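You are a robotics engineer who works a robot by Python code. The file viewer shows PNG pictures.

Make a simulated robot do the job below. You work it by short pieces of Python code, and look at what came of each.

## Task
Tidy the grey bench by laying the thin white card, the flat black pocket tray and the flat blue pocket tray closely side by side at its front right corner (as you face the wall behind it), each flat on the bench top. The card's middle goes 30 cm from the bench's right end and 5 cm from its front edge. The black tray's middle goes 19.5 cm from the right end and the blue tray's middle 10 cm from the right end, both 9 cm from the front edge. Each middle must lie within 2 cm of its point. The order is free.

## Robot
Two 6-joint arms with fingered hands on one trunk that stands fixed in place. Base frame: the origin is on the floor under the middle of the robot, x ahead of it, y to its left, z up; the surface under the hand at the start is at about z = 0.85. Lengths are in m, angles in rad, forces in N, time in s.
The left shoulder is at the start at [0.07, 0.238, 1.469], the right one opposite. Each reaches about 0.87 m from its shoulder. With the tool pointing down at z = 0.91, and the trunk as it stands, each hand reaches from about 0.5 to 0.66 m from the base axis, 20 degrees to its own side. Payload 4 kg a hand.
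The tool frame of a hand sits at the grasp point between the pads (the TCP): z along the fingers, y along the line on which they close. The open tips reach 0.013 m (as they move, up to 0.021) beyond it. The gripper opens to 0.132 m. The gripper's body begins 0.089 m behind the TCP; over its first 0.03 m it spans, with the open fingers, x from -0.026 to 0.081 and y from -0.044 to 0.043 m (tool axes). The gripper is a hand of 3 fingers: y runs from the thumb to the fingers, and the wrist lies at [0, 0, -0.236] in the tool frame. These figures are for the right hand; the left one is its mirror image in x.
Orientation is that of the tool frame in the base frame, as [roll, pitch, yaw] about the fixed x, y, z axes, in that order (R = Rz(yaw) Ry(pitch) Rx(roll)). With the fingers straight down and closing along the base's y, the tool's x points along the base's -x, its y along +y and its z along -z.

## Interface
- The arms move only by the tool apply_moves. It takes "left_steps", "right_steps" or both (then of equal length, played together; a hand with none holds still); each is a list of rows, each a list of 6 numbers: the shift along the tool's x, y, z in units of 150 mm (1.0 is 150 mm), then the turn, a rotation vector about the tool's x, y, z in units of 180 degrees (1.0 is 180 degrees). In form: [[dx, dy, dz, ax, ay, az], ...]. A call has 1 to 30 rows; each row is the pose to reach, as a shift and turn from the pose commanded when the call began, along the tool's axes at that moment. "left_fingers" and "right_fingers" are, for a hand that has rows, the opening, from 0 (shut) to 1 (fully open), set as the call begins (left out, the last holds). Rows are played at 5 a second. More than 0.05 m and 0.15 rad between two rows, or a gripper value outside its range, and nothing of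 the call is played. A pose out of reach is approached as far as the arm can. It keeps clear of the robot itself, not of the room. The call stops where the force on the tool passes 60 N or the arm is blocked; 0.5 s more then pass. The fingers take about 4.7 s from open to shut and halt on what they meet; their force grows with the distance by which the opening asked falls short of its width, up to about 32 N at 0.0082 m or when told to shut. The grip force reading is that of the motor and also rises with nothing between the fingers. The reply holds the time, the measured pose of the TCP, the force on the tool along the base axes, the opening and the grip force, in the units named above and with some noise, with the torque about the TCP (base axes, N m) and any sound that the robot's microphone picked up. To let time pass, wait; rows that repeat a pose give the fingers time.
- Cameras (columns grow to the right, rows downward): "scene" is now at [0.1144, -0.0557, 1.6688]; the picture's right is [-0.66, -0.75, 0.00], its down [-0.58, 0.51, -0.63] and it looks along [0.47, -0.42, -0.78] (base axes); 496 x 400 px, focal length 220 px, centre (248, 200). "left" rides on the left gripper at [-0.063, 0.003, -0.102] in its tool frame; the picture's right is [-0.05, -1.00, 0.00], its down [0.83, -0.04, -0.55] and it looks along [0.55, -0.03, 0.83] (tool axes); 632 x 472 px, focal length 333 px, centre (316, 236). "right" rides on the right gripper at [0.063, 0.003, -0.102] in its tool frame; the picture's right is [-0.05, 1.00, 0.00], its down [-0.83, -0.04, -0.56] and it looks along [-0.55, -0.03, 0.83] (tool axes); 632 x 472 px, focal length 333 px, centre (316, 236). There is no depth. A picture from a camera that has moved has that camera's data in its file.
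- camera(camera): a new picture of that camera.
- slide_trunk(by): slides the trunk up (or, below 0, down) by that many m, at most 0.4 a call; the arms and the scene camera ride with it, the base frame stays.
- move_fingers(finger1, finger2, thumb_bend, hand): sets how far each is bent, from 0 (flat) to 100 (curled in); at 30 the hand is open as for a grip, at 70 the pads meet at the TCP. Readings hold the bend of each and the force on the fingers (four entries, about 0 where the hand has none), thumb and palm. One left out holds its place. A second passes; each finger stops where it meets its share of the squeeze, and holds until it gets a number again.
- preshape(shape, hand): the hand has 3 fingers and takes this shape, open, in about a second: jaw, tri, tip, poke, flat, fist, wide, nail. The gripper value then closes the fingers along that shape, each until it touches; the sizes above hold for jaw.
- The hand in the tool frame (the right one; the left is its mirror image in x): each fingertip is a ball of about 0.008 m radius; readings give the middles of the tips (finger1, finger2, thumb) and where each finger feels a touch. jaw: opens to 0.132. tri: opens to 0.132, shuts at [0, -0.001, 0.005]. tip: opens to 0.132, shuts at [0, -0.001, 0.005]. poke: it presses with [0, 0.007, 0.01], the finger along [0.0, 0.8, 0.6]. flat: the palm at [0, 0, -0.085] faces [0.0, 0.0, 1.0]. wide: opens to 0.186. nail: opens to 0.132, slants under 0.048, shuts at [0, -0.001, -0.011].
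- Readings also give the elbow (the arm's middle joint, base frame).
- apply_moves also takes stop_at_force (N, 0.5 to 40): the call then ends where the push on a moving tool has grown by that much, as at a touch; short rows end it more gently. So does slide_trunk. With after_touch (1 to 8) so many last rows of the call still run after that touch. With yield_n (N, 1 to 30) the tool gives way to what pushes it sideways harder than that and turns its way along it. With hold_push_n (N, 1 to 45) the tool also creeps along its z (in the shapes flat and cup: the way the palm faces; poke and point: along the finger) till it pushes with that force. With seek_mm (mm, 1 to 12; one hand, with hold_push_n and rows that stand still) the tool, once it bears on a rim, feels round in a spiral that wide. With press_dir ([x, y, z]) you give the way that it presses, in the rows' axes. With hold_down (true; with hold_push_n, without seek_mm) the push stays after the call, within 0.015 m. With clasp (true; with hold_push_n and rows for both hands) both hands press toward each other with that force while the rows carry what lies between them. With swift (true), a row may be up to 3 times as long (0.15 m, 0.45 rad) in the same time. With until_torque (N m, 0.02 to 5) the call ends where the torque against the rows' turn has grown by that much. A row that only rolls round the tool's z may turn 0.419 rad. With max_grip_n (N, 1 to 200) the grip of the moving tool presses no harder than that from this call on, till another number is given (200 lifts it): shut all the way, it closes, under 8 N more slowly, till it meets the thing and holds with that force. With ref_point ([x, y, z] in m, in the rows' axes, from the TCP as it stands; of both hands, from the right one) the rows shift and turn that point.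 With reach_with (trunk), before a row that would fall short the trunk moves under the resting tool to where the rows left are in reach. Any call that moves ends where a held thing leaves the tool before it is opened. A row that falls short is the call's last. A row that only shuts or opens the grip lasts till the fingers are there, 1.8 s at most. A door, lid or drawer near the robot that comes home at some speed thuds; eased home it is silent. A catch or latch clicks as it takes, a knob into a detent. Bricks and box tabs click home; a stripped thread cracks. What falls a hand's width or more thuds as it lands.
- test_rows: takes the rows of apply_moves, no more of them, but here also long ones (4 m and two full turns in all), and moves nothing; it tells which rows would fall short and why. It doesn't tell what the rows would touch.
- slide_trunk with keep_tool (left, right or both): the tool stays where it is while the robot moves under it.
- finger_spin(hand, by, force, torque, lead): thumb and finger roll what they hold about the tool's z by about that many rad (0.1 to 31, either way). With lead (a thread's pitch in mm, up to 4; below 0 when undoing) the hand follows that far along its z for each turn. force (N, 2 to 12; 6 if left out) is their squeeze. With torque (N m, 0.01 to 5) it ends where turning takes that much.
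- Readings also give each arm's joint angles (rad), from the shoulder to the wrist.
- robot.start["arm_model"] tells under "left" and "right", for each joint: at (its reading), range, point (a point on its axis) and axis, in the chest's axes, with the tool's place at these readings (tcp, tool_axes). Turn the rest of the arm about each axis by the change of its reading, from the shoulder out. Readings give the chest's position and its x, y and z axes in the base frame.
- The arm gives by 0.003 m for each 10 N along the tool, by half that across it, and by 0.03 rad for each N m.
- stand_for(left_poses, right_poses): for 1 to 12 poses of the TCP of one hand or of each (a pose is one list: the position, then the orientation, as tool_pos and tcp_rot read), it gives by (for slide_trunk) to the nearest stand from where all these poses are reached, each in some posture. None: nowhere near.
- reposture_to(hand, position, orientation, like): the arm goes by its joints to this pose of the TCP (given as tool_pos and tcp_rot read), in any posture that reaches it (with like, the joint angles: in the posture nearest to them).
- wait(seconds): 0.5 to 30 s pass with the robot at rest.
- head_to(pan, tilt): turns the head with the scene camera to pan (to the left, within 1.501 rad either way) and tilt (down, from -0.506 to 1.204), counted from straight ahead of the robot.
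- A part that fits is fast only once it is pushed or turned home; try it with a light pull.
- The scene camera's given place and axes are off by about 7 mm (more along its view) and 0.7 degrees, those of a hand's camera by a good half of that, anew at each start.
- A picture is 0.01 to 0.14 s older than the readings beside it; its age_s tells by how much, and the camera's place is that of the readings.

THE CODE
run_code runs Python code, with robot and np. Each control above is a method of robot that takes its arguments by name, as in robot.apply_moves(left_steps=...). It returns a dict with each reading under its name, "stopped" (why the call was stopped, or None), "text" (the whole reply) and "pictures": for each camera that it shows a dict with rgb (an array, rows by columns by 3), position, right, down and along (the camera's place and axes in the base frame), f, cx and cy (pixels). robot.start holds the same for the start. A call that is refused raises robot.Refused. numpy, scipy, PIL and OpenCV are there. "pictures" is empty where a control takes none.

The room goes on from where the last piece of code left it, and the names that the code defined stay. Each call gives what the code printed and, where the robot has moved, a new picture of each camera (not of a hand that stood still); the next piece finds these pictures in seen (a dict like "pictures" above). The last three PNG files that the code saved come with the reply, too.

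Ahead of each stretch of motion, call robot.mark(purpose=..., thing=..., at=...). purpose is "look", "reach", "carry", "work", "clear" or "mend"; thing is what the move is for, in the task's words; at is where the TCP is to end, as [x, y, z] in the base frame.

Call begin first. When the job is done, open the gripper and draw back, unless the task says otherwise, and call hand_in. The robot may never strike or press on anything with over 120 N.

Request:
begin()

```text
The code runs in /workdir/runs/start0.
time_s: 0.0
left_tool_pos: [0.5451, 0.2372, 1.0399]
left_tcp_rot: [3.141, -0.001, 3.142]
left_contact_force: [-0.5, -1.0, 0.2]
left_moment: [0.0, 0.03, -0.02]
left_gripper_width: 0.1319
left_grip_force: 0.0
left_shape: jaw
left_bend: [30.0, 30.0, 30.0]
left_finger forces: [0.0, 0.0, 0.0, 0.0, 0.0, 0.0]
left_fingertips: [[-0.0117, 0.0736, 0.005], [0.0123, 0.0741, 0.0053], [0.0006, -0.0754, 0.0035]]
left_joint angles: [0.452, 0.0, 0.0, 1.487, 0.0, -1.937, 1.571]
left_elbow: [0.235, 0.2366, 1.1951]
right_tool_pos: [0.3492, -0.463, 1.042]
right_tcp_rot: [3.14, -0.002, 3.139]
right_contact_force: [0.8, 0.0, 0.1]
right_moment: [0.02, 0.02, 0.02]
right_gripper_width: 0.1318
right_grip_force: 0.0
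right_shape: jaw
right_bend: [30.0, 30.0, 30.0]
right_finger forces: [0.0, 0.1, 0.0, 0.0, 0.0, 0.0]
right_fingertips: [[0.0125, 0.0742, 0.0057], [-0.0121, 0.0735, 0.0049], [0.0003, -0.0747, 0.0033]]
right_joint angles: [-0.489, 1.405, 0.0, 1.965, 1.223, -1.183, -1.148]
right_elbow: [0.0712, -0.5548, 1.4058]
trunk travel left (down, up): [-0.914, 0.026]
chest position: [0.0026, -0.0009, 1.4683]
chest axes: [[1.0, -0.0004, -0.0021], [0.0004, 1.0, 0.0011], [0.0021, -0.0011, 1.0]]
head pan, tilt: [-0.724, 0.888]
at 0 s; pictures: scene, right, left
```

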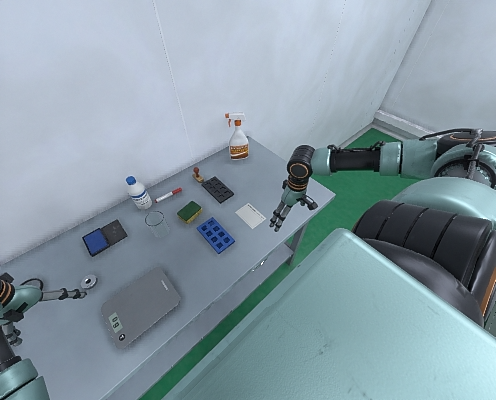

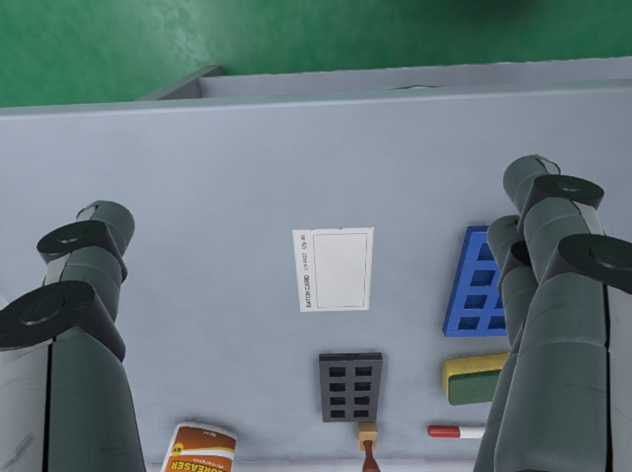

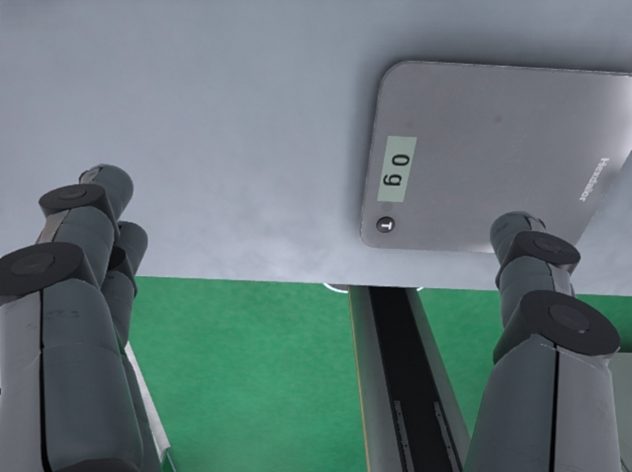

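```python
from PIL import Image
import pprint
S=robot.start
print(S.keys())
for k,p in S['pictures'].items():
    print(k,{a:b for a,b in p.items() if a!='rgb'})
    im=Image.fromarray(p['rgb']); im.resize((im.width*(3 if k=='scene' else 2),im.height*(3 if k=='scene' else 2)),Image.LANCZOS).save(f'{k}0.png')
pprint.pprint(S['arm_model'])
```

```text
dict_keys(['stopped', 'text', 'time_s', 'left_tool_pos', 'left_tcp_rot', 'left_contact_force', 'left_moment', 'left_gripper_width', 'left_grip_force', 'left_shape', 'left_bend', 'left_finger forces', 'left_fingertips', 'left_joint angles', 'left_elbow', 'right_tool_pos', 'right_tcp_rot', 'right_contact_force', 'right_moment', 'right_gripper_width', 'right_grip_force', 'right_shape', 'right_bend', 'right_finger forces', 'right_fingertips', 'right_joint angles', 'right_elbow', 'trunk travel left (down, up)', 'chest position', 'chest axes', 'head pan, tilt', 'pictures', 'arm_model'])
scene {'position': array([ 0.1144, -0.0557,  1.6688]), 'right': array([-6.626e-01, -7.490e-01,  6.000e-04]), 'down': array([-0.5825,  0.5149, -0.6289]), 'along': array([ 0.4707, -0.4171, -0.7775]), 'f': 219.6, 'cx': 248.0, 'cy': 200.0, 'age_s': 0.043}
right {'position': array([ 0.2862, -0.4592,  1.1443]), 'right': array([0.051 , 0.9987, 0.0021]), 'down': array([ 0.8319, -0.0437,  0.5533]), 'along': array([ 0.5526, -0.0265, -0.8331]), 'f': 333.3, 'cx': 316.0, 'cy': 236.0, 'age_s': 0.038}
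left {'position': array([0.6082, 0.2401, 1.1434]), 'right': array([ 5.140e-02, -9.987e-01, -6.000e-04]), 'down': array([-0.8302, -0.043 ,  0.5558]), 'along': array([-0.5552, -0.028 , -0.8313]), 'f': 333.3, 'cx': 316.0, 'cy': 236.0, 'age_s': 0.021}
{'left': {'at': [0.45274, 0.00035, 0.0, 1.48615, 0.00035, -1.93784, 1.5708],
          'axis': [[0.0, -1.0, 0.0011],
                   [0.8983, 0.0005, 0.4394],
                   [0.0, 0.0, 0.0],
                   [0.0002, -1.0, 0.0008],
                   [-0.9322, -0.0004, -0.3619],
                   [0.0, -1.0, 0.001],
                   [-0.0033, 0.001, 1.0]],
          'point': [[0.0669, 0.1695, 0.0004],
                    [0.0669, 0.2393, 0.0003],
                    [0.1091, 0.2392, -0.0861],
                    [0.2346, 0.2391, -0.2745],
                    [0.3395, 0.2391, -0.2658],
                    [0.5395, 0.2392, -0.1882],
                    [0.5397, 0.2391, -0.2432]],
          'range': [[-1.15192, 2.96706],
                    [-0.40143, 2.56563],
                    [0.0, 0.0],
                    [0.03491, 2.51327],
                    [-2.86234, 2.86234],
                    [-2.00713, 2.00713],
                    [-3.00197, 3.00197]],
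          'slides': [False, False, False, False, False, False, False],
          'tcp': [0.5403, 0.2389, -0.4246],
          'tool_axes': [[-1.0, 0.0, -0.0033],
                        [0.0, 1.0, -0.001],
                        [0.0033, -0.001, -1.0]]},
 'right': {'at': [-0.48869, 1.40569, 0.0, 1.96576, 1.22382, -1.18298, -1.14808],
           'axis': [[0.0, -1.0, 0.0011],
                    [-0.884, 0.0005, 0.4676],
                    [0.0, 0.0, 0.0],
                    [0.4612, -0.1634, 0.8721],
                    [0.8455, 0.3792, -0.376],
                    [0.41, -0.9121, 0.0022],
                    [0.003, -0.0011, -1.0]],
           'point': [[0.0669, -0.1663, 0.0008],
                     [0.0669, -0.2361, 0.0008],
                     [0.0595, -0.331, -0.013],
                     [0.0687, -0.5523, -0.0594],
                     [0.1621, -0.5413, -0.1067],
                     [0.3435, -0.46, -0.1874],
                     [0.3436, -0.46, -0.2424]],
           'range': [[-1.15192, 2.96706],
                     [-0.40143, 2.56563],
                     [0.0, 0.0],
                     [0.03491, 2.51327],
                     [-2.86234, 2.86234],
                     [-2.00713, 2.00713],
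                     [-3.00197, 3.00197]],
           'slides': [False, False, False, False, False, False, False],
           'tcp': [0.3442, -0.4602, -0.4237],
           'tool_axes': [[-1.0, 0.0003, -0.003],
                         [0.0003, 1.0, -0.0011],
                         [0.003, -0.0011, -1.0]]}}
at 0 s; pictures: scene0.png, right0.png, left0.png
```

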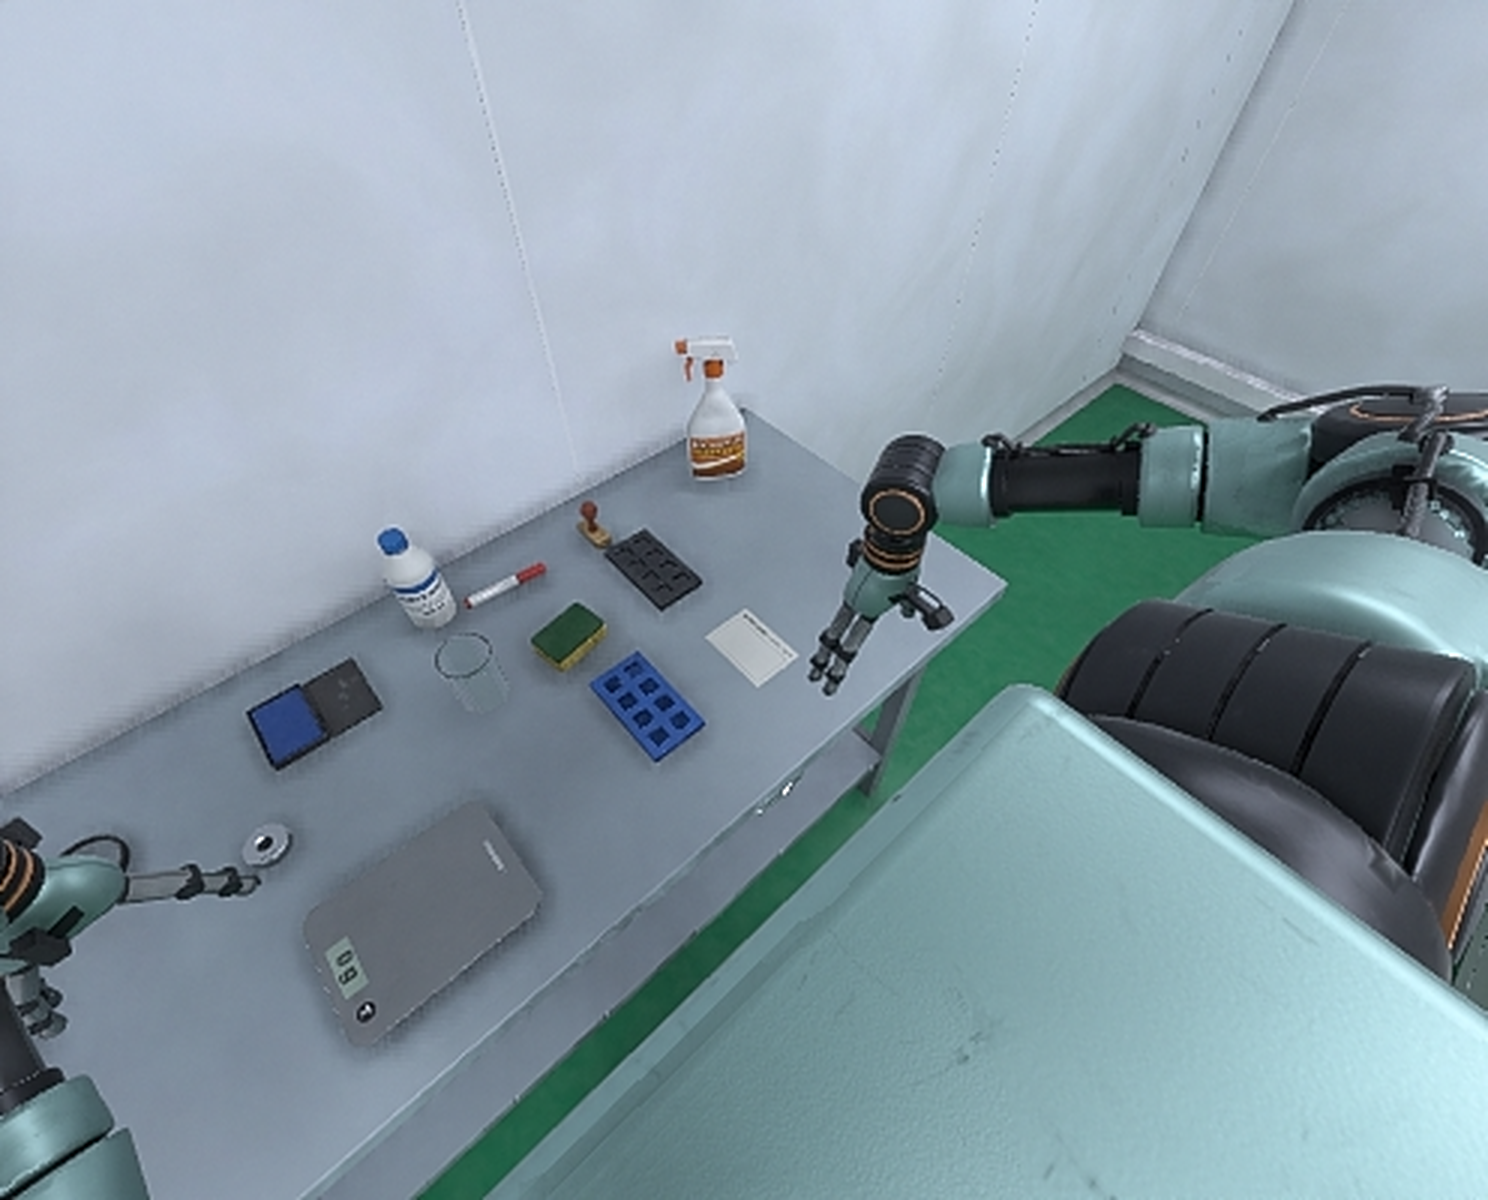

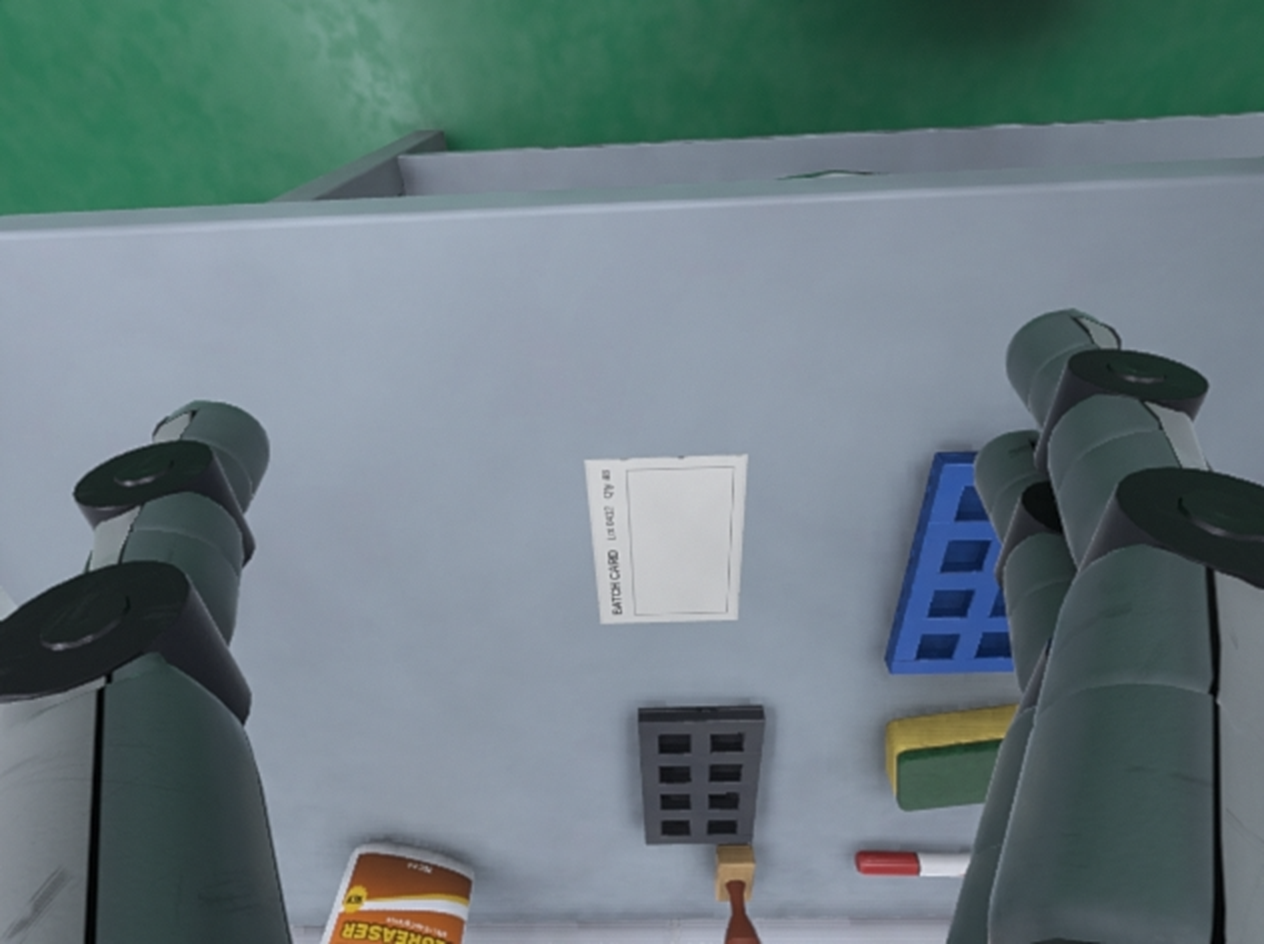

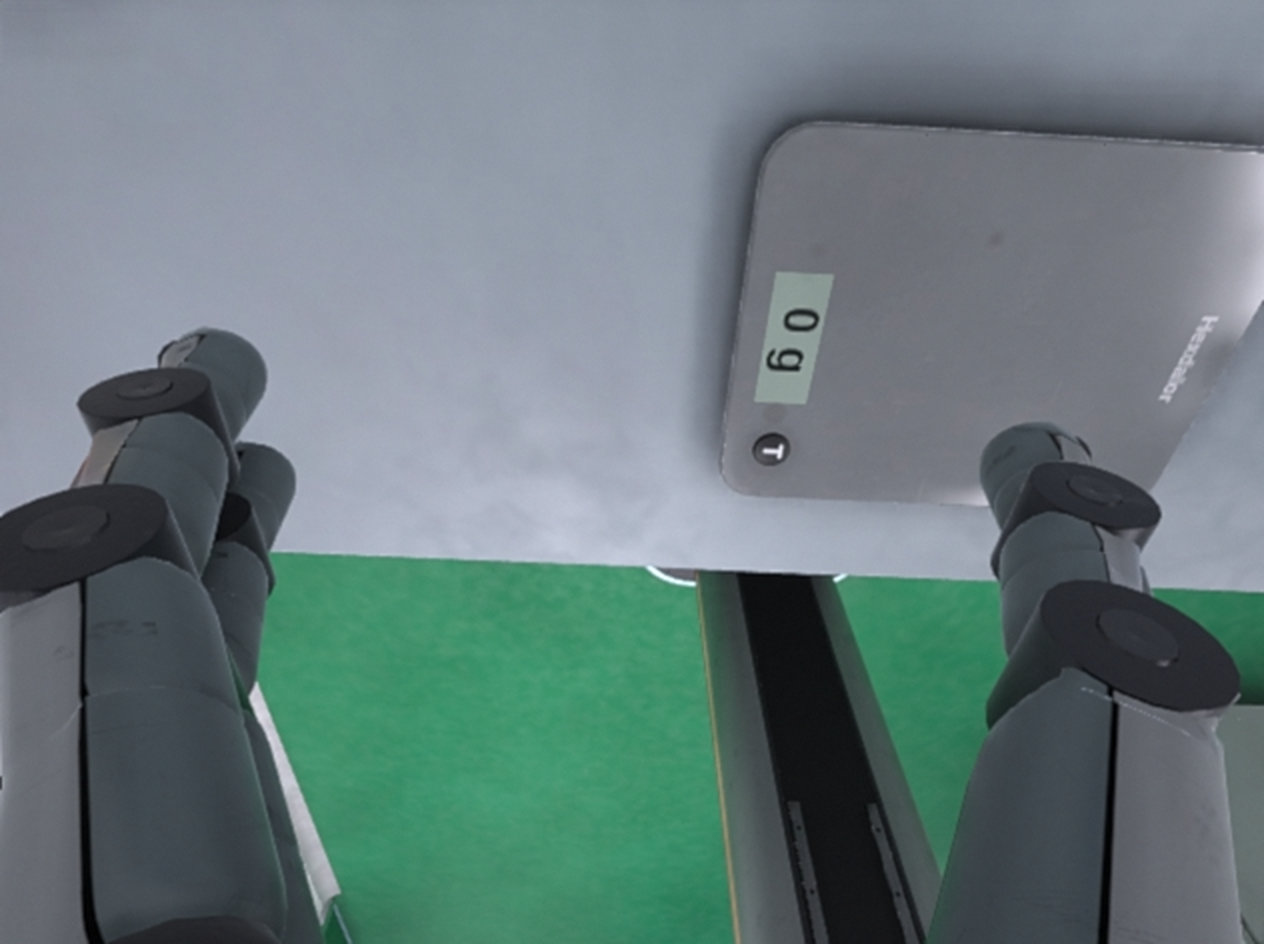

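```python
import cv2
from scipy.spatial.transform import Rotation as Rot
def ray(p,u,v):
    d=p['along']+p['right']*(u-p['cx'])/p['f']+p['down']*(v-p['cy'])/p['f']
    return np.array(p['position']),d/np.linalg.norm(d)
def onz(p,u,v,z=0.85):
    o,d=ray(p,u,v); return o+d*(z-o[2])/d[2]
def proj(p,X):
    d=np.asarray(X)-p['position']
    return np.stack([p['cx']+p['f']*(d@p['right'])/(d@p['along']),p['cy']+p['f']*(d@p['down'])/(d@p['along'])],-1)
def tri(obs):
    A=np.zeros((3,3));b=np.zeros(3)
    for p,u,v in obs:
        o,d=ray(p,u,v);M=np.eye(3)-np.outer(d,d);A+=M;b+=M@o
    X=np.linalg.solve(A,b)
    return X,[np.round(proj(p,X)-[u,v],1) for p,u,v in obs]
def topview(p,x0,x1,y0,y1,z=0.85,res=0.001,grid=0.05):
    xs=np.arange(x1,x0,-res);ys=np.arange(y1,y0,-res)
    X,Y=np.meshgrid(xs,ys,indexing='ij')
    uv=proj(p,np.stack([X,Y,np.full_like(X,z)],-1))-0.5
    im=cv2.remap(p['rgb'],uv[...,0].astype('f4'),uv[...,1].astype('f4'),cv2.INTER_CUBIC)
    im=im.copy()
    if grid:
      for x in np.arange(np.ceil(x0/grid)*grid,x1,grid):
        r=int(round((x1-x)/res)); 
        if r<im.shape[0]: im[r,::4]=(255,255,0)
        cv2.putText(im,f'{x:.2f}',(2,r-2),0,0.4,(255,0,0),1)
      for y in np.arange(np.ceil(y0/grid)*grid,y1,grid):
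        c=int(round((y1-y)/res)); 
        if c<im.shape[1]: im[::4,c]=(255,255,0)
        cv2.putText(im,f'{y:.2f}',(c+2,12),0,0.4,(255,0,0),1)
    return im
def crop(p,u0,u1,v0,v1,s,name):
    im=Image.fromarray(p['rgb'][v0:v1,u0:u1]); im.resize((im.width*s,im.height*s),Image.BICUBIC).save(name)
np.set_printoptions(precision=4,suppress=True)
sc=S['pictures']['scene'];rc=S['pictures']['right'];lc=S['pictures']['left']
for a,b in [((746,607),(601,624)),((705,637),(738,620)),((758,686),(748,454)),((798,656),(585,460))]:
    print(tri([(sc,a[0]/3,a[1]/3),(rc,b[0]/2,b[1]/2)]), onz(sc,a[0]/3,a[1]/3),onz(rc,b[0]/2,b[1]/2))
print('bench corners',onz(sc,1006/3,583/3),onz(sc,746/3,408/3), onz(sc,300/3,1197/3))
print('front edge right cam',onz(rc,0,236/2),onz(rc,632,175/2))
print('front edge left cam',onz(lc,280/2,552/2),onz(lc,632,593/2))
Image.fromarray(topview(sc,0.2,0.9,-1.0,0.1)).save('t1.png')
Image.fromarray(topview(rc,0.2,0.9,-1.0,0.1)).save('t2.png')
```

```text
(array([ 0.6045, -0.4944,  0.8392]), [array([ 0. , -0.2]), array([ 0.4, -0.6])]) [ 0.5973 -0.4879  0.85  ] [ 0.5942 -0.4937  0.85  ]
(array([ 0.6011, -0.4064,  0.8425]), [array([-0. , -0.3]), array([ 0.5, -1.2])]) [ 0.5951 -0.4021  0.85  ] [ 0.5952 -0.4084  0.85  ]
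(array([ 0.4789, -0.4066,  0.843 ]), [array([0.1, 0.2]), array([-0.2,  0.9])]) [ 0.4769 -0.4041  0.85  ] [ 0.4733 -0.4077  0.85  ]
(array([ 0.4852, -0.495 ,  0.8295]), [array([-0. , -0.1]), array([ 0.1, -0.3])]) [ 0.4759 -0.4841  0.85  ] [ 0.4726 -0.4928  0.85  ]
bench corners [ 0.3535 -0.8392  0.85  ] [ 0.9942 -0.8404  0.85  ] [0.351 0.281 0.85 ]
front edge right cam [ 0.3461 -0.7326  0.85  ] [ 0.3491 -0.2025  0.85  ]
front edge left cam [0.3464 0.4298 0.85  ] [ 0.3444 -0.1543  0.85  ]
at 0 s; pictures: t1.png, t2.png
```

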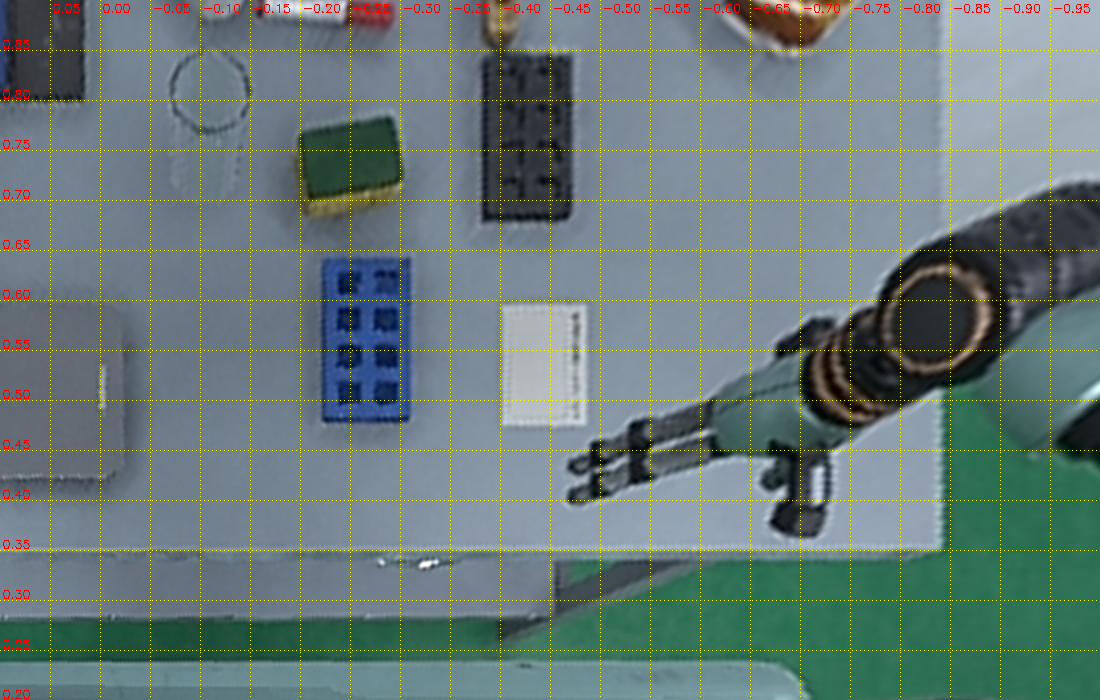

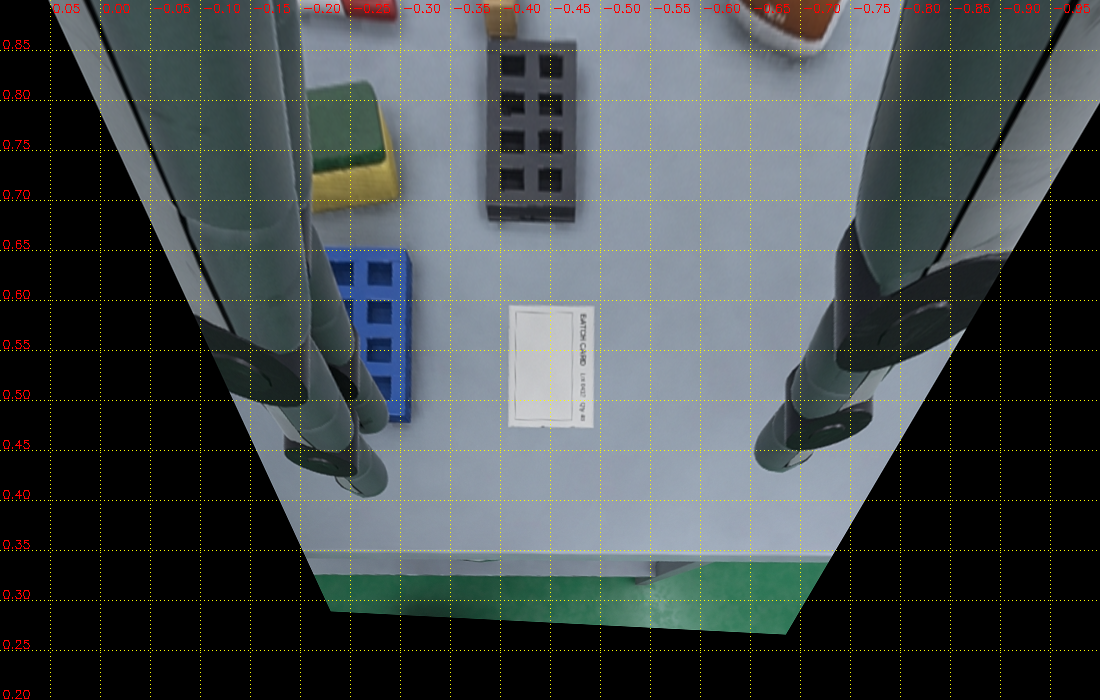

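```python
def avgpic(cam,n=6):
    ps=[robot.camera(camera=cam)['pictures'][cam] for _ in range(n)]
    p=dict(ps[-1]); p['rgb']=np.clip(np.mean([q['rgb'].astype('f4') for q in ps],0)+0.5,0,255).astype('u1')
    for k in ('position','right','down','along'): p[k]=np.mean([q[k] for q in ps],0)
    return p
rc0=avgpic('right'); sc0=avgpic('scene'); lc0=avgpic('left')
print({a:b for a,b in rc0.items() if a!='rgb'})
crop(rc0,305,405,340,460,9,'a.png')
crop(rc0,430,530,215,345,8,'b.png')
crop(sc0,180,290,160,265,9,'c.png')
D=[np.pi,0,np.pi]
for nm,P in [('blue',[0.56,-0.267,0.865]),('blue n',[0.53,-0.267,0.865]),('blue t',[0.437,-0.745,0.865]),('blue tn',[0.41,-0.745,0.865]),('black',[0.76,-0.43,0.865]),('black n',[0.70,-0.43,0.865]),('black t',[0.437,-0.65,0.865]),('card',[0.534,-0.45,0.865]),('card t',[0.4,-0.545,0.865])]:
    r=robot.stand_for(right_poses=[P+D]); print(nm,r['text'])
```

```text
{'position': array([ 0.2862, -0.4592,  1.1443]), 'right': array([0.051 , 0.9987, 0.0021]), 'down': array([ 0.8319, -0.0437,  0.5533]), 'along': array([ 0.5526, -0.0265, -0.8331]), 'f': 333.3, 'cx': 316.0, 'cy': 236.0, 'age_s': 0.038}
blue by: -0.2
blue n by: -0.2
blue t by: None
blue tn by: None
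black by: None
black n by: None
black t by: -0.3
card by: -0.3
card t by: -0.2
at 0 s; pictures: scene, a.png, b.png, c.png
```

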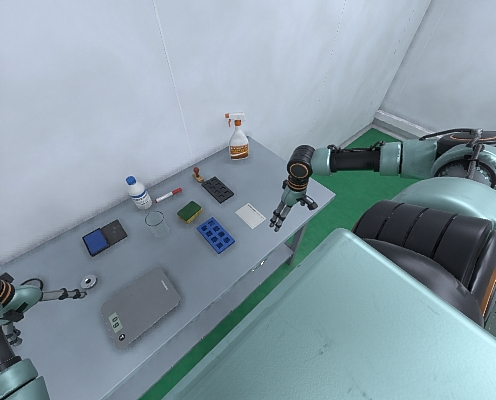

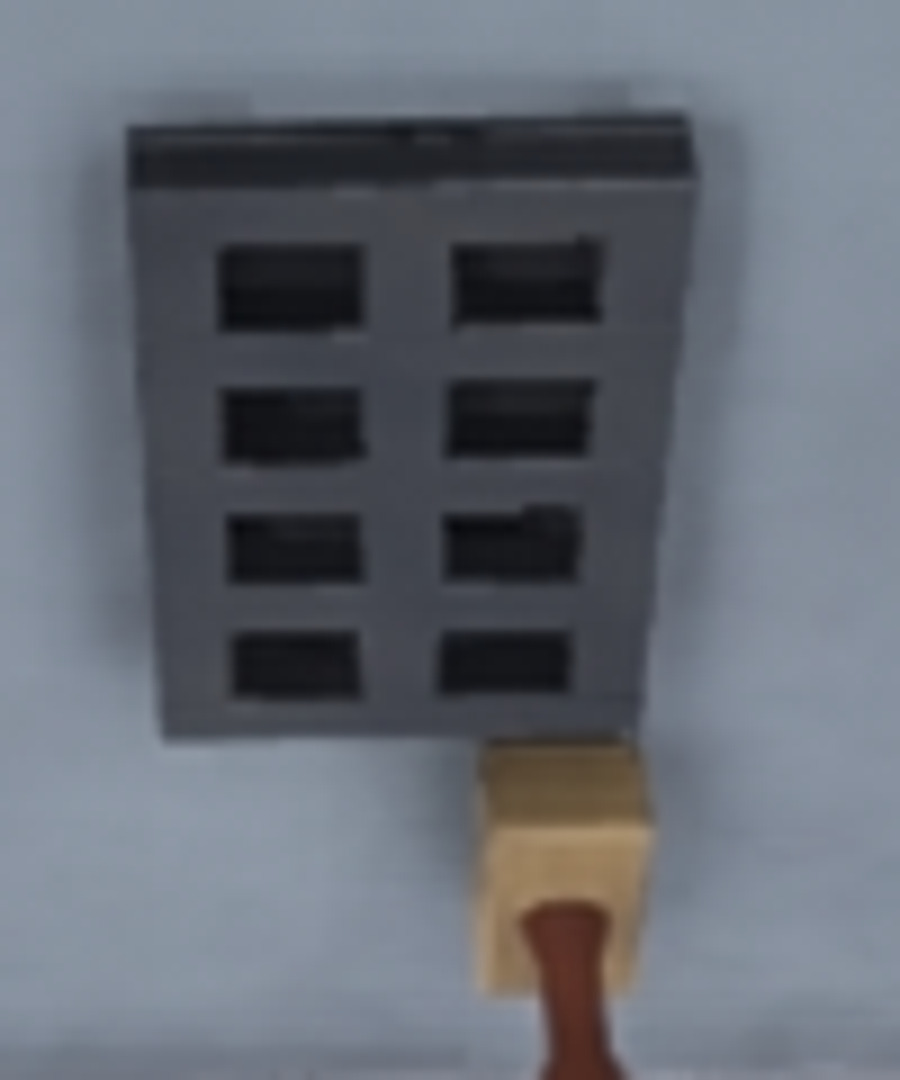

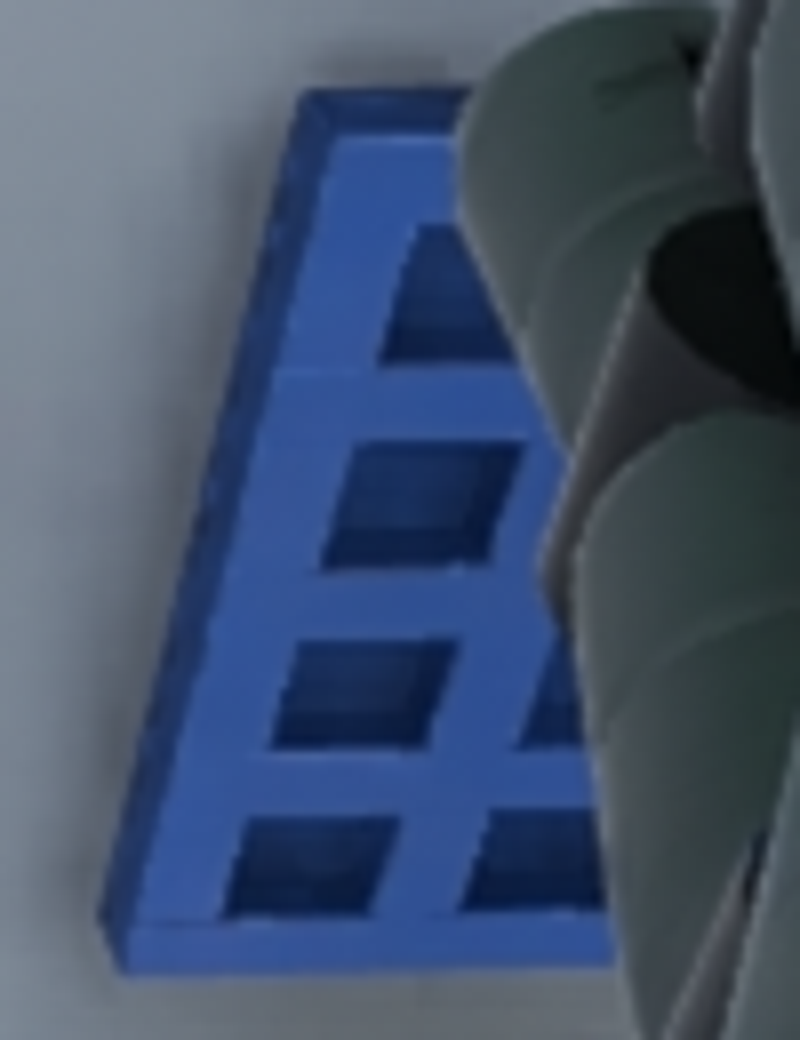

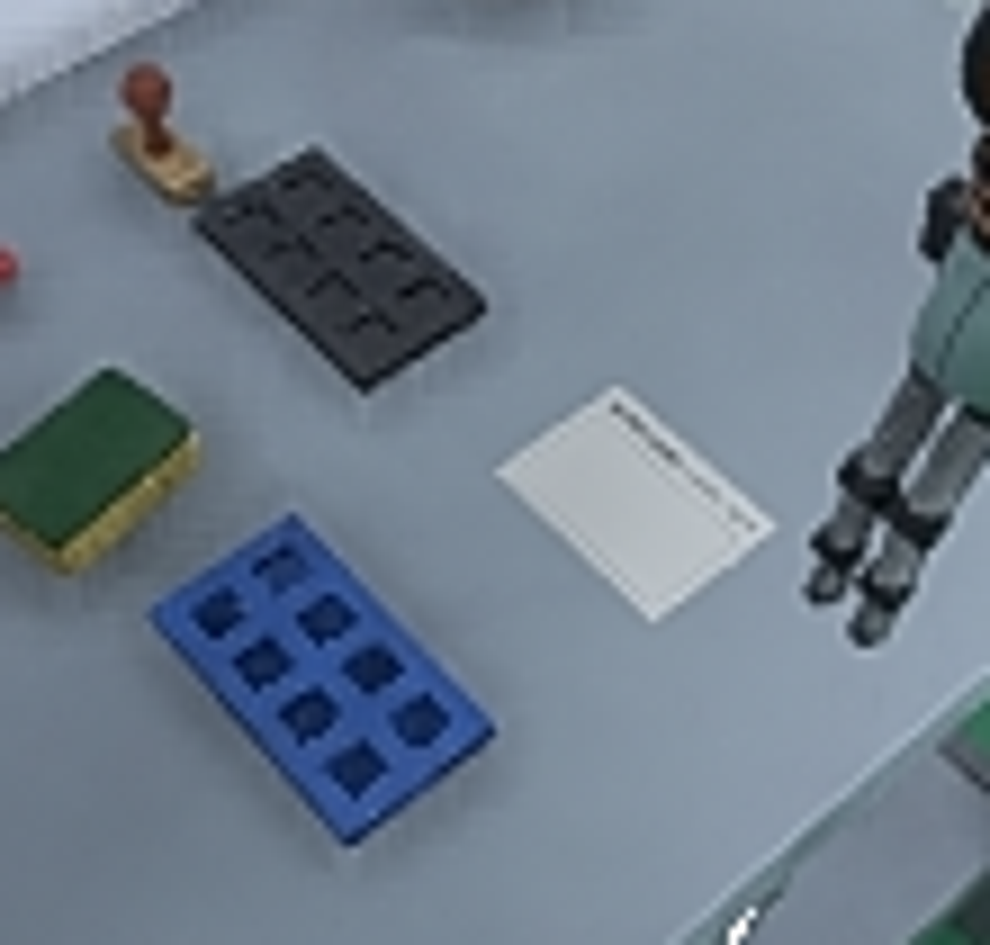

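```python
def A(u,v): return 305+u/9,340+v/9
def B(u,v): return 430+u/8,215+v/8
def C(u,v): return 180+u/9,160+v/9
print('black bottom near',onz(rc0,*A(128,126)),onz(rc0,*A(688,114)))
for h in (0.860,0.862):
    print(h,'black top',[onz(rc0,*A(*q),h) for q in [(129,190),(696,178),(162,741),(640,735)]])
    print('  pockets',[onz(rc0,*A(*q),h)[:2] for q in [(219,245),(365,331),(453,241),(600,323),(221,390),(365,462),(227,515),(364,583),(232,633),(361,698)]])
print('blue bottom',onz(rc0,*B(302,90)),onz(rc0,*B(98,920)))
for h in (0.860,0.862):
    print(h,'blue top',[onz(rc0,*B(*q),h) for q in [(335,138),(120,976)]],[onz(sc0,*C(*q),h)[:2] for q in [(293,512),(150,610),(350,842),(496,728)]])
# arm model
AM=S['arm_model']
def fk(q,hand='right',chest=None):
    m=AM[hand]; T=np.eye(4); pts=[]
    for i in range(7):
        a=np.array(m['axis'][i]);p=np.array(m['point'][i])
        pts.append(T[:3,:3]@p+T[:3,3])
        if np.linalg.norm(a)<0.5: continue
        R=Rot.from_rotvec(a/np.linalg.norm(a)*(q[i]-m['at'][i])).as_matrix()
        M=np.eye(4);M[:3,:3]=R;M[:3,3]=p-R@p;T=T@M
    c=np.array(S['chest position']) if chest is None else np.array(chest)
    return T[:3,:3]@m['tcp']+T[:3,3]+c, T[:3,:3]@np.array(m['tool_axes']).T, np.array(pts)+c
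p,R,pts=fk(S['right_joint angles']);print(p,R,pts)
for e in (0.035,0.2,0.4,0.5,0.6,0.8,1.0):
    q=np.array(S['right_joint angles']);q[3]=e;_,_,pts=fk(q);print(e,np.linalg.norm(pts[5]-pts[1]))
```

```text
black bottom near [ 0.6777 -0.4741  0.85  ] [ 0.6794 -0.3881  0.85  ]
0.86 black top [array([ 0.6796, -0.4742,  0.86  ]), array([ 0.6813, -0.3885,  0.86  ]), array([ 0.8392, -0.4755,  0.86  ]), array([ 0.8419, -0.3891,  0.86  ])]
  pockets [array([ 0.6939, -0.4609]), array([ 0.7172, -0.4385]), array([ 0.6948, -0.4249]), array([ 0.7171, -0.4015]), array([ 0.7319, -0.4617]), array([ 0.7533, -0.4386]), array([ 0.7675, -0.4617]), array([ 0.7894, -0.4388]), array([ 0.804 , -0.4619]), array([ 0.8265, -0.4395])]
0.862 black top [array([ 0.6768, -0.4741,  0.862 ]), array([ 0.6785, -0.389 ,  0.862 ]), array([ 0.8353, -0.4753,  0.862 ]), array([ 0.838 , -0.3896,  0.862 ])]
  pockets [array([ 0.691 , -0.4609]), array([ 0.7142, -0.4387]), array([ 0.692 , -0.4252]), array([ 0.7141, -0.4019]), array([ 0.7287, -0.4617]), array([ 0.75  , -0.4387]), array([ 0.7641, -0.4617]), array([ 0.7859, -0.439 ]), array([ 0.8003, -0.4618]), array([ 0.8227, -0.4396])]
blue bottom [ 0.4775 -0.3102  0.85  ] [ 0.6372 -0.3115  0.85  ]
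0.86 blue top [array([ 0.4785, -0.3096,  0.86  ]), array([ 0.6389, -0.3109,  0.86  ])] [array([ 0.6362, -0.307 ]), array([ 0.6351, -0.2226]), array([ 0.4762, -0.2227]), array([ 0.477 , -0.3064])]
0.862 blue top [array([ 0.4772, -0.3107,  0.862 ]), array([ 0.6364, -0.3119,  0.862 ])] [array([ 0.6349, -0.3064]), array([ 0.6339, -0.2222]), array([ 0.4753, -0.2223]), array([ 0.4761, -0.3057])]
[ 0.3467 -0.4614  1.0443] [[-1.      0.0011  0.0029]
 [ 0.0011  1.     -0.0015]
 [-0.0029 -0.0015 -1.    ]] [[ 0.0695 -0.1672  1.4691]
 [ 0.0695 -0.237   1.4691]
 [ 0.0621 -0.3319  1.4552]
 [ 0.0712 -0.5532  1.4087]
 [ 0.1646 -0.5422  1.3614]
 [ 0.346  -0.4611  1.2806]
 [ 0.3461 -0.4611  1.2256]]
0.035 0.636911103492838
0.2 0.6387611739053602
0.4 0.6351797077348241
0.5 0.6310044614588793
0.6 0.6252521340459962
0.8 0.6090776652779136
1.0 0.5868179457888426
at 0 s; pictures: none, as the robot has not moved
```

```python
RD=np.diag([-1.,1.,-1.])
def Rof(rpy): return Rot.from_euler('xyz',rpy).as_matrix()
cmd={'p':np.array([0.349,-0.463,1.042]),'R':RD.copy()}
def row(p,R,c=None):
    c=c or cmd
    return list(c['R'].T@(np.array(p)-c['p'])/0.15)+list(Rot.from_matrix(c['R'].T@R).as_rotvec()/np.pi)
for P in [(0.437,-0.745,1.2),(0.41,-0.745,1.2),(0.39,-0.745,1.2),(0.437,-0.72,1.2),(0.437,-0.70,1.2),(0.437,-0.70,1.165),(0.41,-0.72,1.165)]:
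    r=robot.test_rows(right_steps=[row(P,RD)])
    w=np.array(P)+[0,0,0.236]-[0.0695,-0.237,1.469]
    print(P,round(np.linalg.norm(w),4),r['text'])
```

```text
(0.437, -0.745, 1.2) 0.6279 right hand would fall short: row 1 (row 1: the arm can't take that pose from this posture; short by 0.323 m and 0.0 rad; another posture of the arm reaches the last pose; with reach_with the robot looks for a place from which the rows are in reach)
right fingertips at the last pose, as now bent (base frame): [[0.423, -0.67, 1.196], [0.447, -0.67, 1.196], [0.435, -0.819, 1.197]]
(0.41, -0.745, 1.2) 0.6124 right hand would fall short: row 1 (row 1: the arm can't take that pose from this posture; short by 0.319 m and 0.0 rad; another posture of the arm reaches the last pose; with reach_with the robot looks for a place from which the rows are in reach)
right fingertips at the last pose, as now bent (base frame): [[0.396, -0.67, 1.196], [0.42, -0.67, 1.196], [0.408, -0.819, 1.197]]
(0.39, -0.745, 1.2) 0.6016 right hand would fall short: row 1 (row 1: the arm can't take that pose from this posture; short by 0.318 m and 0.0 rad; another posture of the arm reaches the last pose; with reach_with the robot looks for a place from which the rows are in reach)
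right fingertips at the last pose, as now bent (base frame): [[0.376, -0.67, 1.196], [0.4, -0.67, 1.196], [0.388, -0.819, 1.197]]
(0.437, -0.72, 1.2) 0.6078 right hand would fall short: row 1 (row 1: the arm can't take that pose from this posture; short by 0.301 m and 0.0 rad; another posture of the arm reaches the last pose; with reach_with the robot looks for a place from which the rows are in reach)
right fingertips at the last pose, as now bent (base frame): [[0.423, -0.645, 1.196], [0.447, -0.645, 1.196], [0.435, -0.794, 1.197]]
(0.437, -0.7, 1.2) 0.592 right hand would fall short: row 1 (row 1: the arm can't take that pose from this posture; short by 0.285 m and 0.0 rad; another posture of the arm reaches the last pose; with reach_with the robot looks for a place from which the rows are in reach)
right fingertips at the last pose, as now bent (base frame): [[0.423, -0.625, 1.196], [0.447, -0.625, 1.196], [0.435, -0.774, 1.197]]
(0.437, -0.7, 1.165) 0.595 right hand would fall short: row 1 (row 1: the arm can't take that pose from this posture; short by 0.265 m and 0.0 rad; another posture of the arm reaches the last pose; with reach_with the robot looks for a place from which the rows are in reach)
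right fingertips at the last pose, as now bent (base frame): [[0.423, -0.625, 1.161], [0.447, -0.625, 1.161], [0.435, -0.774, 1.162]]
(0.41, -0.72, 1.165) 0.5949 right hand would fall short: row 1 (row 1: the arm can't take that pose from this posture; short by 0.28 m and 0.0 rad; another posture of the arm reaches the last pose; with reach_with the robot looks for a place from which the rows are in reach)
right fingertips at the last pose, as now bent (base frame): [[0.396, -0.645, 1.161], [0.42, -0.645, 1.161], [0.408, -0.794, 1.162]]
at 0 s; pictures: scene
```

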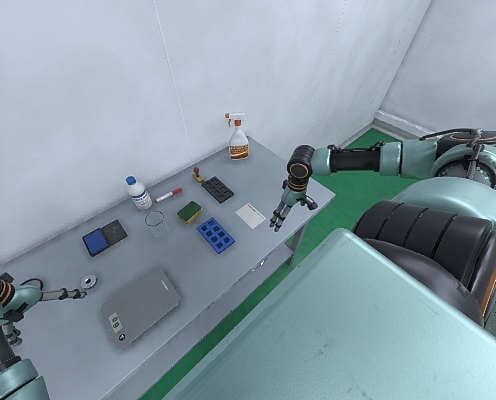

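```python
from scipy.optimize import least_squares
IDX=[0,1,3,4,5,6]
def ik(p,R,q0,dz=0,hand='right'):
    c=np.array(S['chest position'])+[0,0,dz]
    rg=np.array(AM[hand]['range'])[IDX]
    def f(x):
        q=np.zeros(7);q[IDX]=x
        pp,RR,_=fk(q,hand,c)
        return np.r_[pp-p,0.3*Rot.from_matrix(RR@R.T).as_rotvec()]
    s=least_squares(f,np.clip(np.array(q0)[IDX],rg[:,0]+1e-4,rg[:,1]-1e-4),bounds=(rg[:,0],rg[:,1]),max_nfev=60)
    q=np.zeros(7);q[IDX]=s.x
    return q,np.linalg.norm(s.fun),fk(q,hand,c)[2]
def Rt(ry=0,rx=0,yaw=0):
    # tool down, yawed, then tilted: ry>0 fingers point toward +x, rx>0 fingers point toward -y
    return Rot.from_rotvec(np.radians([-rx,-ry,0])).as_matrix()@Rot.from_euler('z',yaw,degrees=True).as_matrix()@RD
qn=np.array([0.6,0.5,0,1.2,0.5,-1.7,-1.5])
for dz in (-0.25,-0.3,-0.35):
  print(dz)
  for nm,P,R in [('blue',[0.55,-0.268,0.865],RD),('blue up',[0.55,-0.268,0.91],RD),('mid',[0.5,-0.5,0.90],RD),('blue t',[0.427,-0.745,0.865],RD),('black',[0.74,-0.43,0.87],Rt(25)),('black t',[0.42,-0.65,0.87],Rt(25)),('black t',[0.42,-0.65,0.87],RD),('card',[0.534,-0.45,0.865],RD),('card t',[0.405,-0.545,0.865],RD),('card t',[0.435,-0.545,0.865],RD)]:
    q,e,pts=ik(np.array(P),R,qn,dz);print(' ',nm,np.round(q,2),round(e,4),'elbow',np.round(pts[3],3))
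for dz in (-0.3,-0.33):
    pts=[(0.55,-0.268,1.042),(0.55,-0.268,0.865-dz),(0.55,-0.268,0.9-dz),(0.5,-0.5,0.9-dz),(0.45,-0.68,0.9-dz),(0.427,-0.745,0.88-dz),(0.427,-0.745,0.865-dz),(0.437,-0.75,0.865-dz),(0.437,-0.76,0.865-dz)]
    print(robot.test_rows(right_steps=[row(P,RD) for P in pts])['text'])
```

```text
-0.25
  blue [ 0.54  0.09  0.    1.51  0.1  -2.01 -1.57] 0.0281 elbow [ 0.26  -0.267  0.961]
  blue up [ 0.58  0.11  0.    1.53  0.13 -2.01 -1.57] 0.0585 elbow [ 0.27  -0.272  0.97 ]
  mid [ 0.49  0.76  0.    1.47  0.73 -1.99 -1.64] 0.0 elbow [ 0.205 -0.458  1.029]
  blue t [ 0.85  0.97  0.    0.47  0.58 -1.58 -2.4 ] 0.0 elbow [ 0.225 -0.502  1.123]
  black [ 0.97  0.34  0.    0.71  0.31 -1.28 -1.84] 0.0 elbow [ 0.335 -0.344  1.072]
  black t [-0.46  1.57  0.    1.3   1.91 -0.79 -2.  ] 0.0401 elbow [ 0.096 -0.558  1.206]
  black t [ 0.21  1.15  0.    1.23  1.1  -1.64 -1.88] 0.0 elbow [ 0.127 -0.529  1.097]
  card [ 0.54  0.56  0.    1.4   0.51 -1.97 -1.67] 0.0 elbow [ 0.236 -0.407  1.002]
  card t [-0.12  1.32  0.    1.67  1.31 -1.48 -1.47] 0.0 elbow [ 0.09  -0.548  1.137]
  card t [ 0.14  1.07  0.    1.57  1.07 -1.71 -1.57] 0.0 elbow [ 0.121 -0.518  1.072]
-0.3
  blue [ 0.59  0.11  0.    1.53  0.13 -2.01 -1.57] 0.0618 elbow [ 0.271 -0.273  0.921]
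  blue up [ 0.64  0.13  0.    1.52  0.17 -2.01 -1.56] 0.0908 elbow [ 0.284 -0.28   0.933]
  mid [ 0.49  0.86  0.    1.55  0.87 -2.01 -1.58] 0.0176 elbow [ 0.195 -0.48   1.   ]
  blue t [ 0.85  1.02  0.    0.61  0.61 -1.71 -2.36] 0.0 elbow [ 0.216 -0.51   1.081]
  black [ 1.    0.35  0.    0.81  0.3  -1.41 -1.81] 0.0 elbow [ 0.339 -0.348  1.031]
  black t [-0.28  1.57  0.    1.27  1.84 -0.99 -1.97] 0.0544 elbow [ 0.098 -0.558  1.161]
  black t [ 0.25  1.23  0.    1.28  1.17 -1.72 -1.84] 0.0 elbow [ 0.125 -0.539  1.072]
  card [ 0.57  0.62  0.    1.47  0.61 -2.01 -1.63] 0.0196 elbow [ 0.235 -0.424  0.966]
  card t [-0.2   1.57  0.    1.71  1.55 -1.38 -1.43] 0.0033 elbow [ 0.099 -0.557  1.164]
  card t [ 0.18  1.16  0.    1.62  1.17 -1.78 -1.53] 0.0 elbow [ 0.123 -0.531  1.049]
-0.35
  blue [ 0.65  0.14  0.    1.52  0.17 -2.01 -1.56] 0.0939 elbow [ 0.286 -0.281  0.885]
  blue up [ 0.73  0.15  0.    1.48  0.2  -2.01 -1.56] 0.1211 elbow [ 0.304 -0.286  0.905]
  mid [ 0.5   0.98  0.    1.63  1.03 -2.01 -1.5 ] 0.0357 elbow [ 0.181 -0.503  0.977]
  blue t [ 0.93  1.04  0.    0.66  0.56 -1.82 -2.36] 0.0 elbow [ 0.218 -0.514  1.047]
  black [ 1.06  0.36  0.    0.86  0.29 -1.51 -1.8 ] 0.0 elbow [ 0.346 -0.35   0.998]
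  black t [-0.1   1.57  0.    1.26  1.76 -1.19 -1.93] 0.0614 elbow [ 0.099 -0.557  1.117]
  black t [ 0.33  1.27  0.    1.3   1.19 -1.82 -1.83] 0.0 elbow [ 0.129 -0.543  1.04 ]
  card [ 0.55  0.73  0.    1.57  0.77 -2.01 -1.55] 0.0442 elbow [ 0.22  -0.452  0.932]
  card t [-0.06  1.57  0.    1.71  1.57 -1.53 -1.44] 0.0083 elbow [ 0.099 -0.557  1.118]
  card t [ 0.27  1.21  0.    1.64  1.23 -1.87 -1.51] 0.0 elbow [ 0.129 -0.537  1.018]
right hand would fall short: row 2, 3, 4, 5, 6 (row 2: joint 5 at its end (1 is at the shoulder); short by 0.089 m and 0.0 rad; another posture of the arm reaches the last pose; with reach_with the robot looks for a place from which the rows are in reach)
right fingertips at the last pose, as now bent (base frame): [[0.423, -0.685, 1.161], [0.447, -0.685, 1.161], [0.435, -0.834, 1.162]]
right hand would fall short: row 2, 3, 4, 5, 6 (row 2: joint 5 at its end (1 is at the shoulder); short by 0.119 m and 0.0 rad; another posture of the arm reaches the last pose; with reach_with the robot looks for a place from which the rows are in reach)
right fingertips at the last pose, as now bent (base frame): [[0.423, -0.685, 1.191], [0.447, -0.685, 1.191], [0.435, -0.834, 1.192]]
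at 0 s; pictures: scene
```

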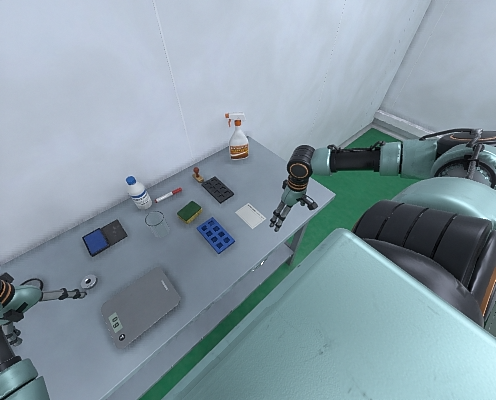

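```python
print('T button',tri([(sc0,366/3,1012/3),(lc0,771/2,449/2)]))
print('display',tri([(sc0,347/3,967/3),(lc0,793/2,338/2)]))
print('logo',tri([(sc0,495/3,856/3),(lc0,1188/2,360/2)]))
print('scale corners',[onz(lc0,u/2,v/2,0.87) for u,v in [(770,125),(720,495)]])
crop(rc0,0,60,270,330,14,'a.png')
crop(sc0,230,345,125,235,9,'b.png')
crop(rc0,0,160,80,140,8,'c.png')
```

```text
T button (array([0.4449, 0.1685, 0.8762]), [array([ 0.6, -0.9]), array([-2.5,  1.1])])
display (array([0.4998, 0.1681, 0.8748]), [array([ 0.5, -0.9]), array([-2.9,  1.4])])
logo (array([ 0.4995, -0.0054,  0.8759]), [array([ 0.1, -0.5]), array([-2.1,  0.9])])
scale corners [array([0.5808, 0.1883, 0.87  ]), array([0.414 , 0.1858, 0.87  ])]
at 0 s; pictures: a.png, b.png, c.png
```

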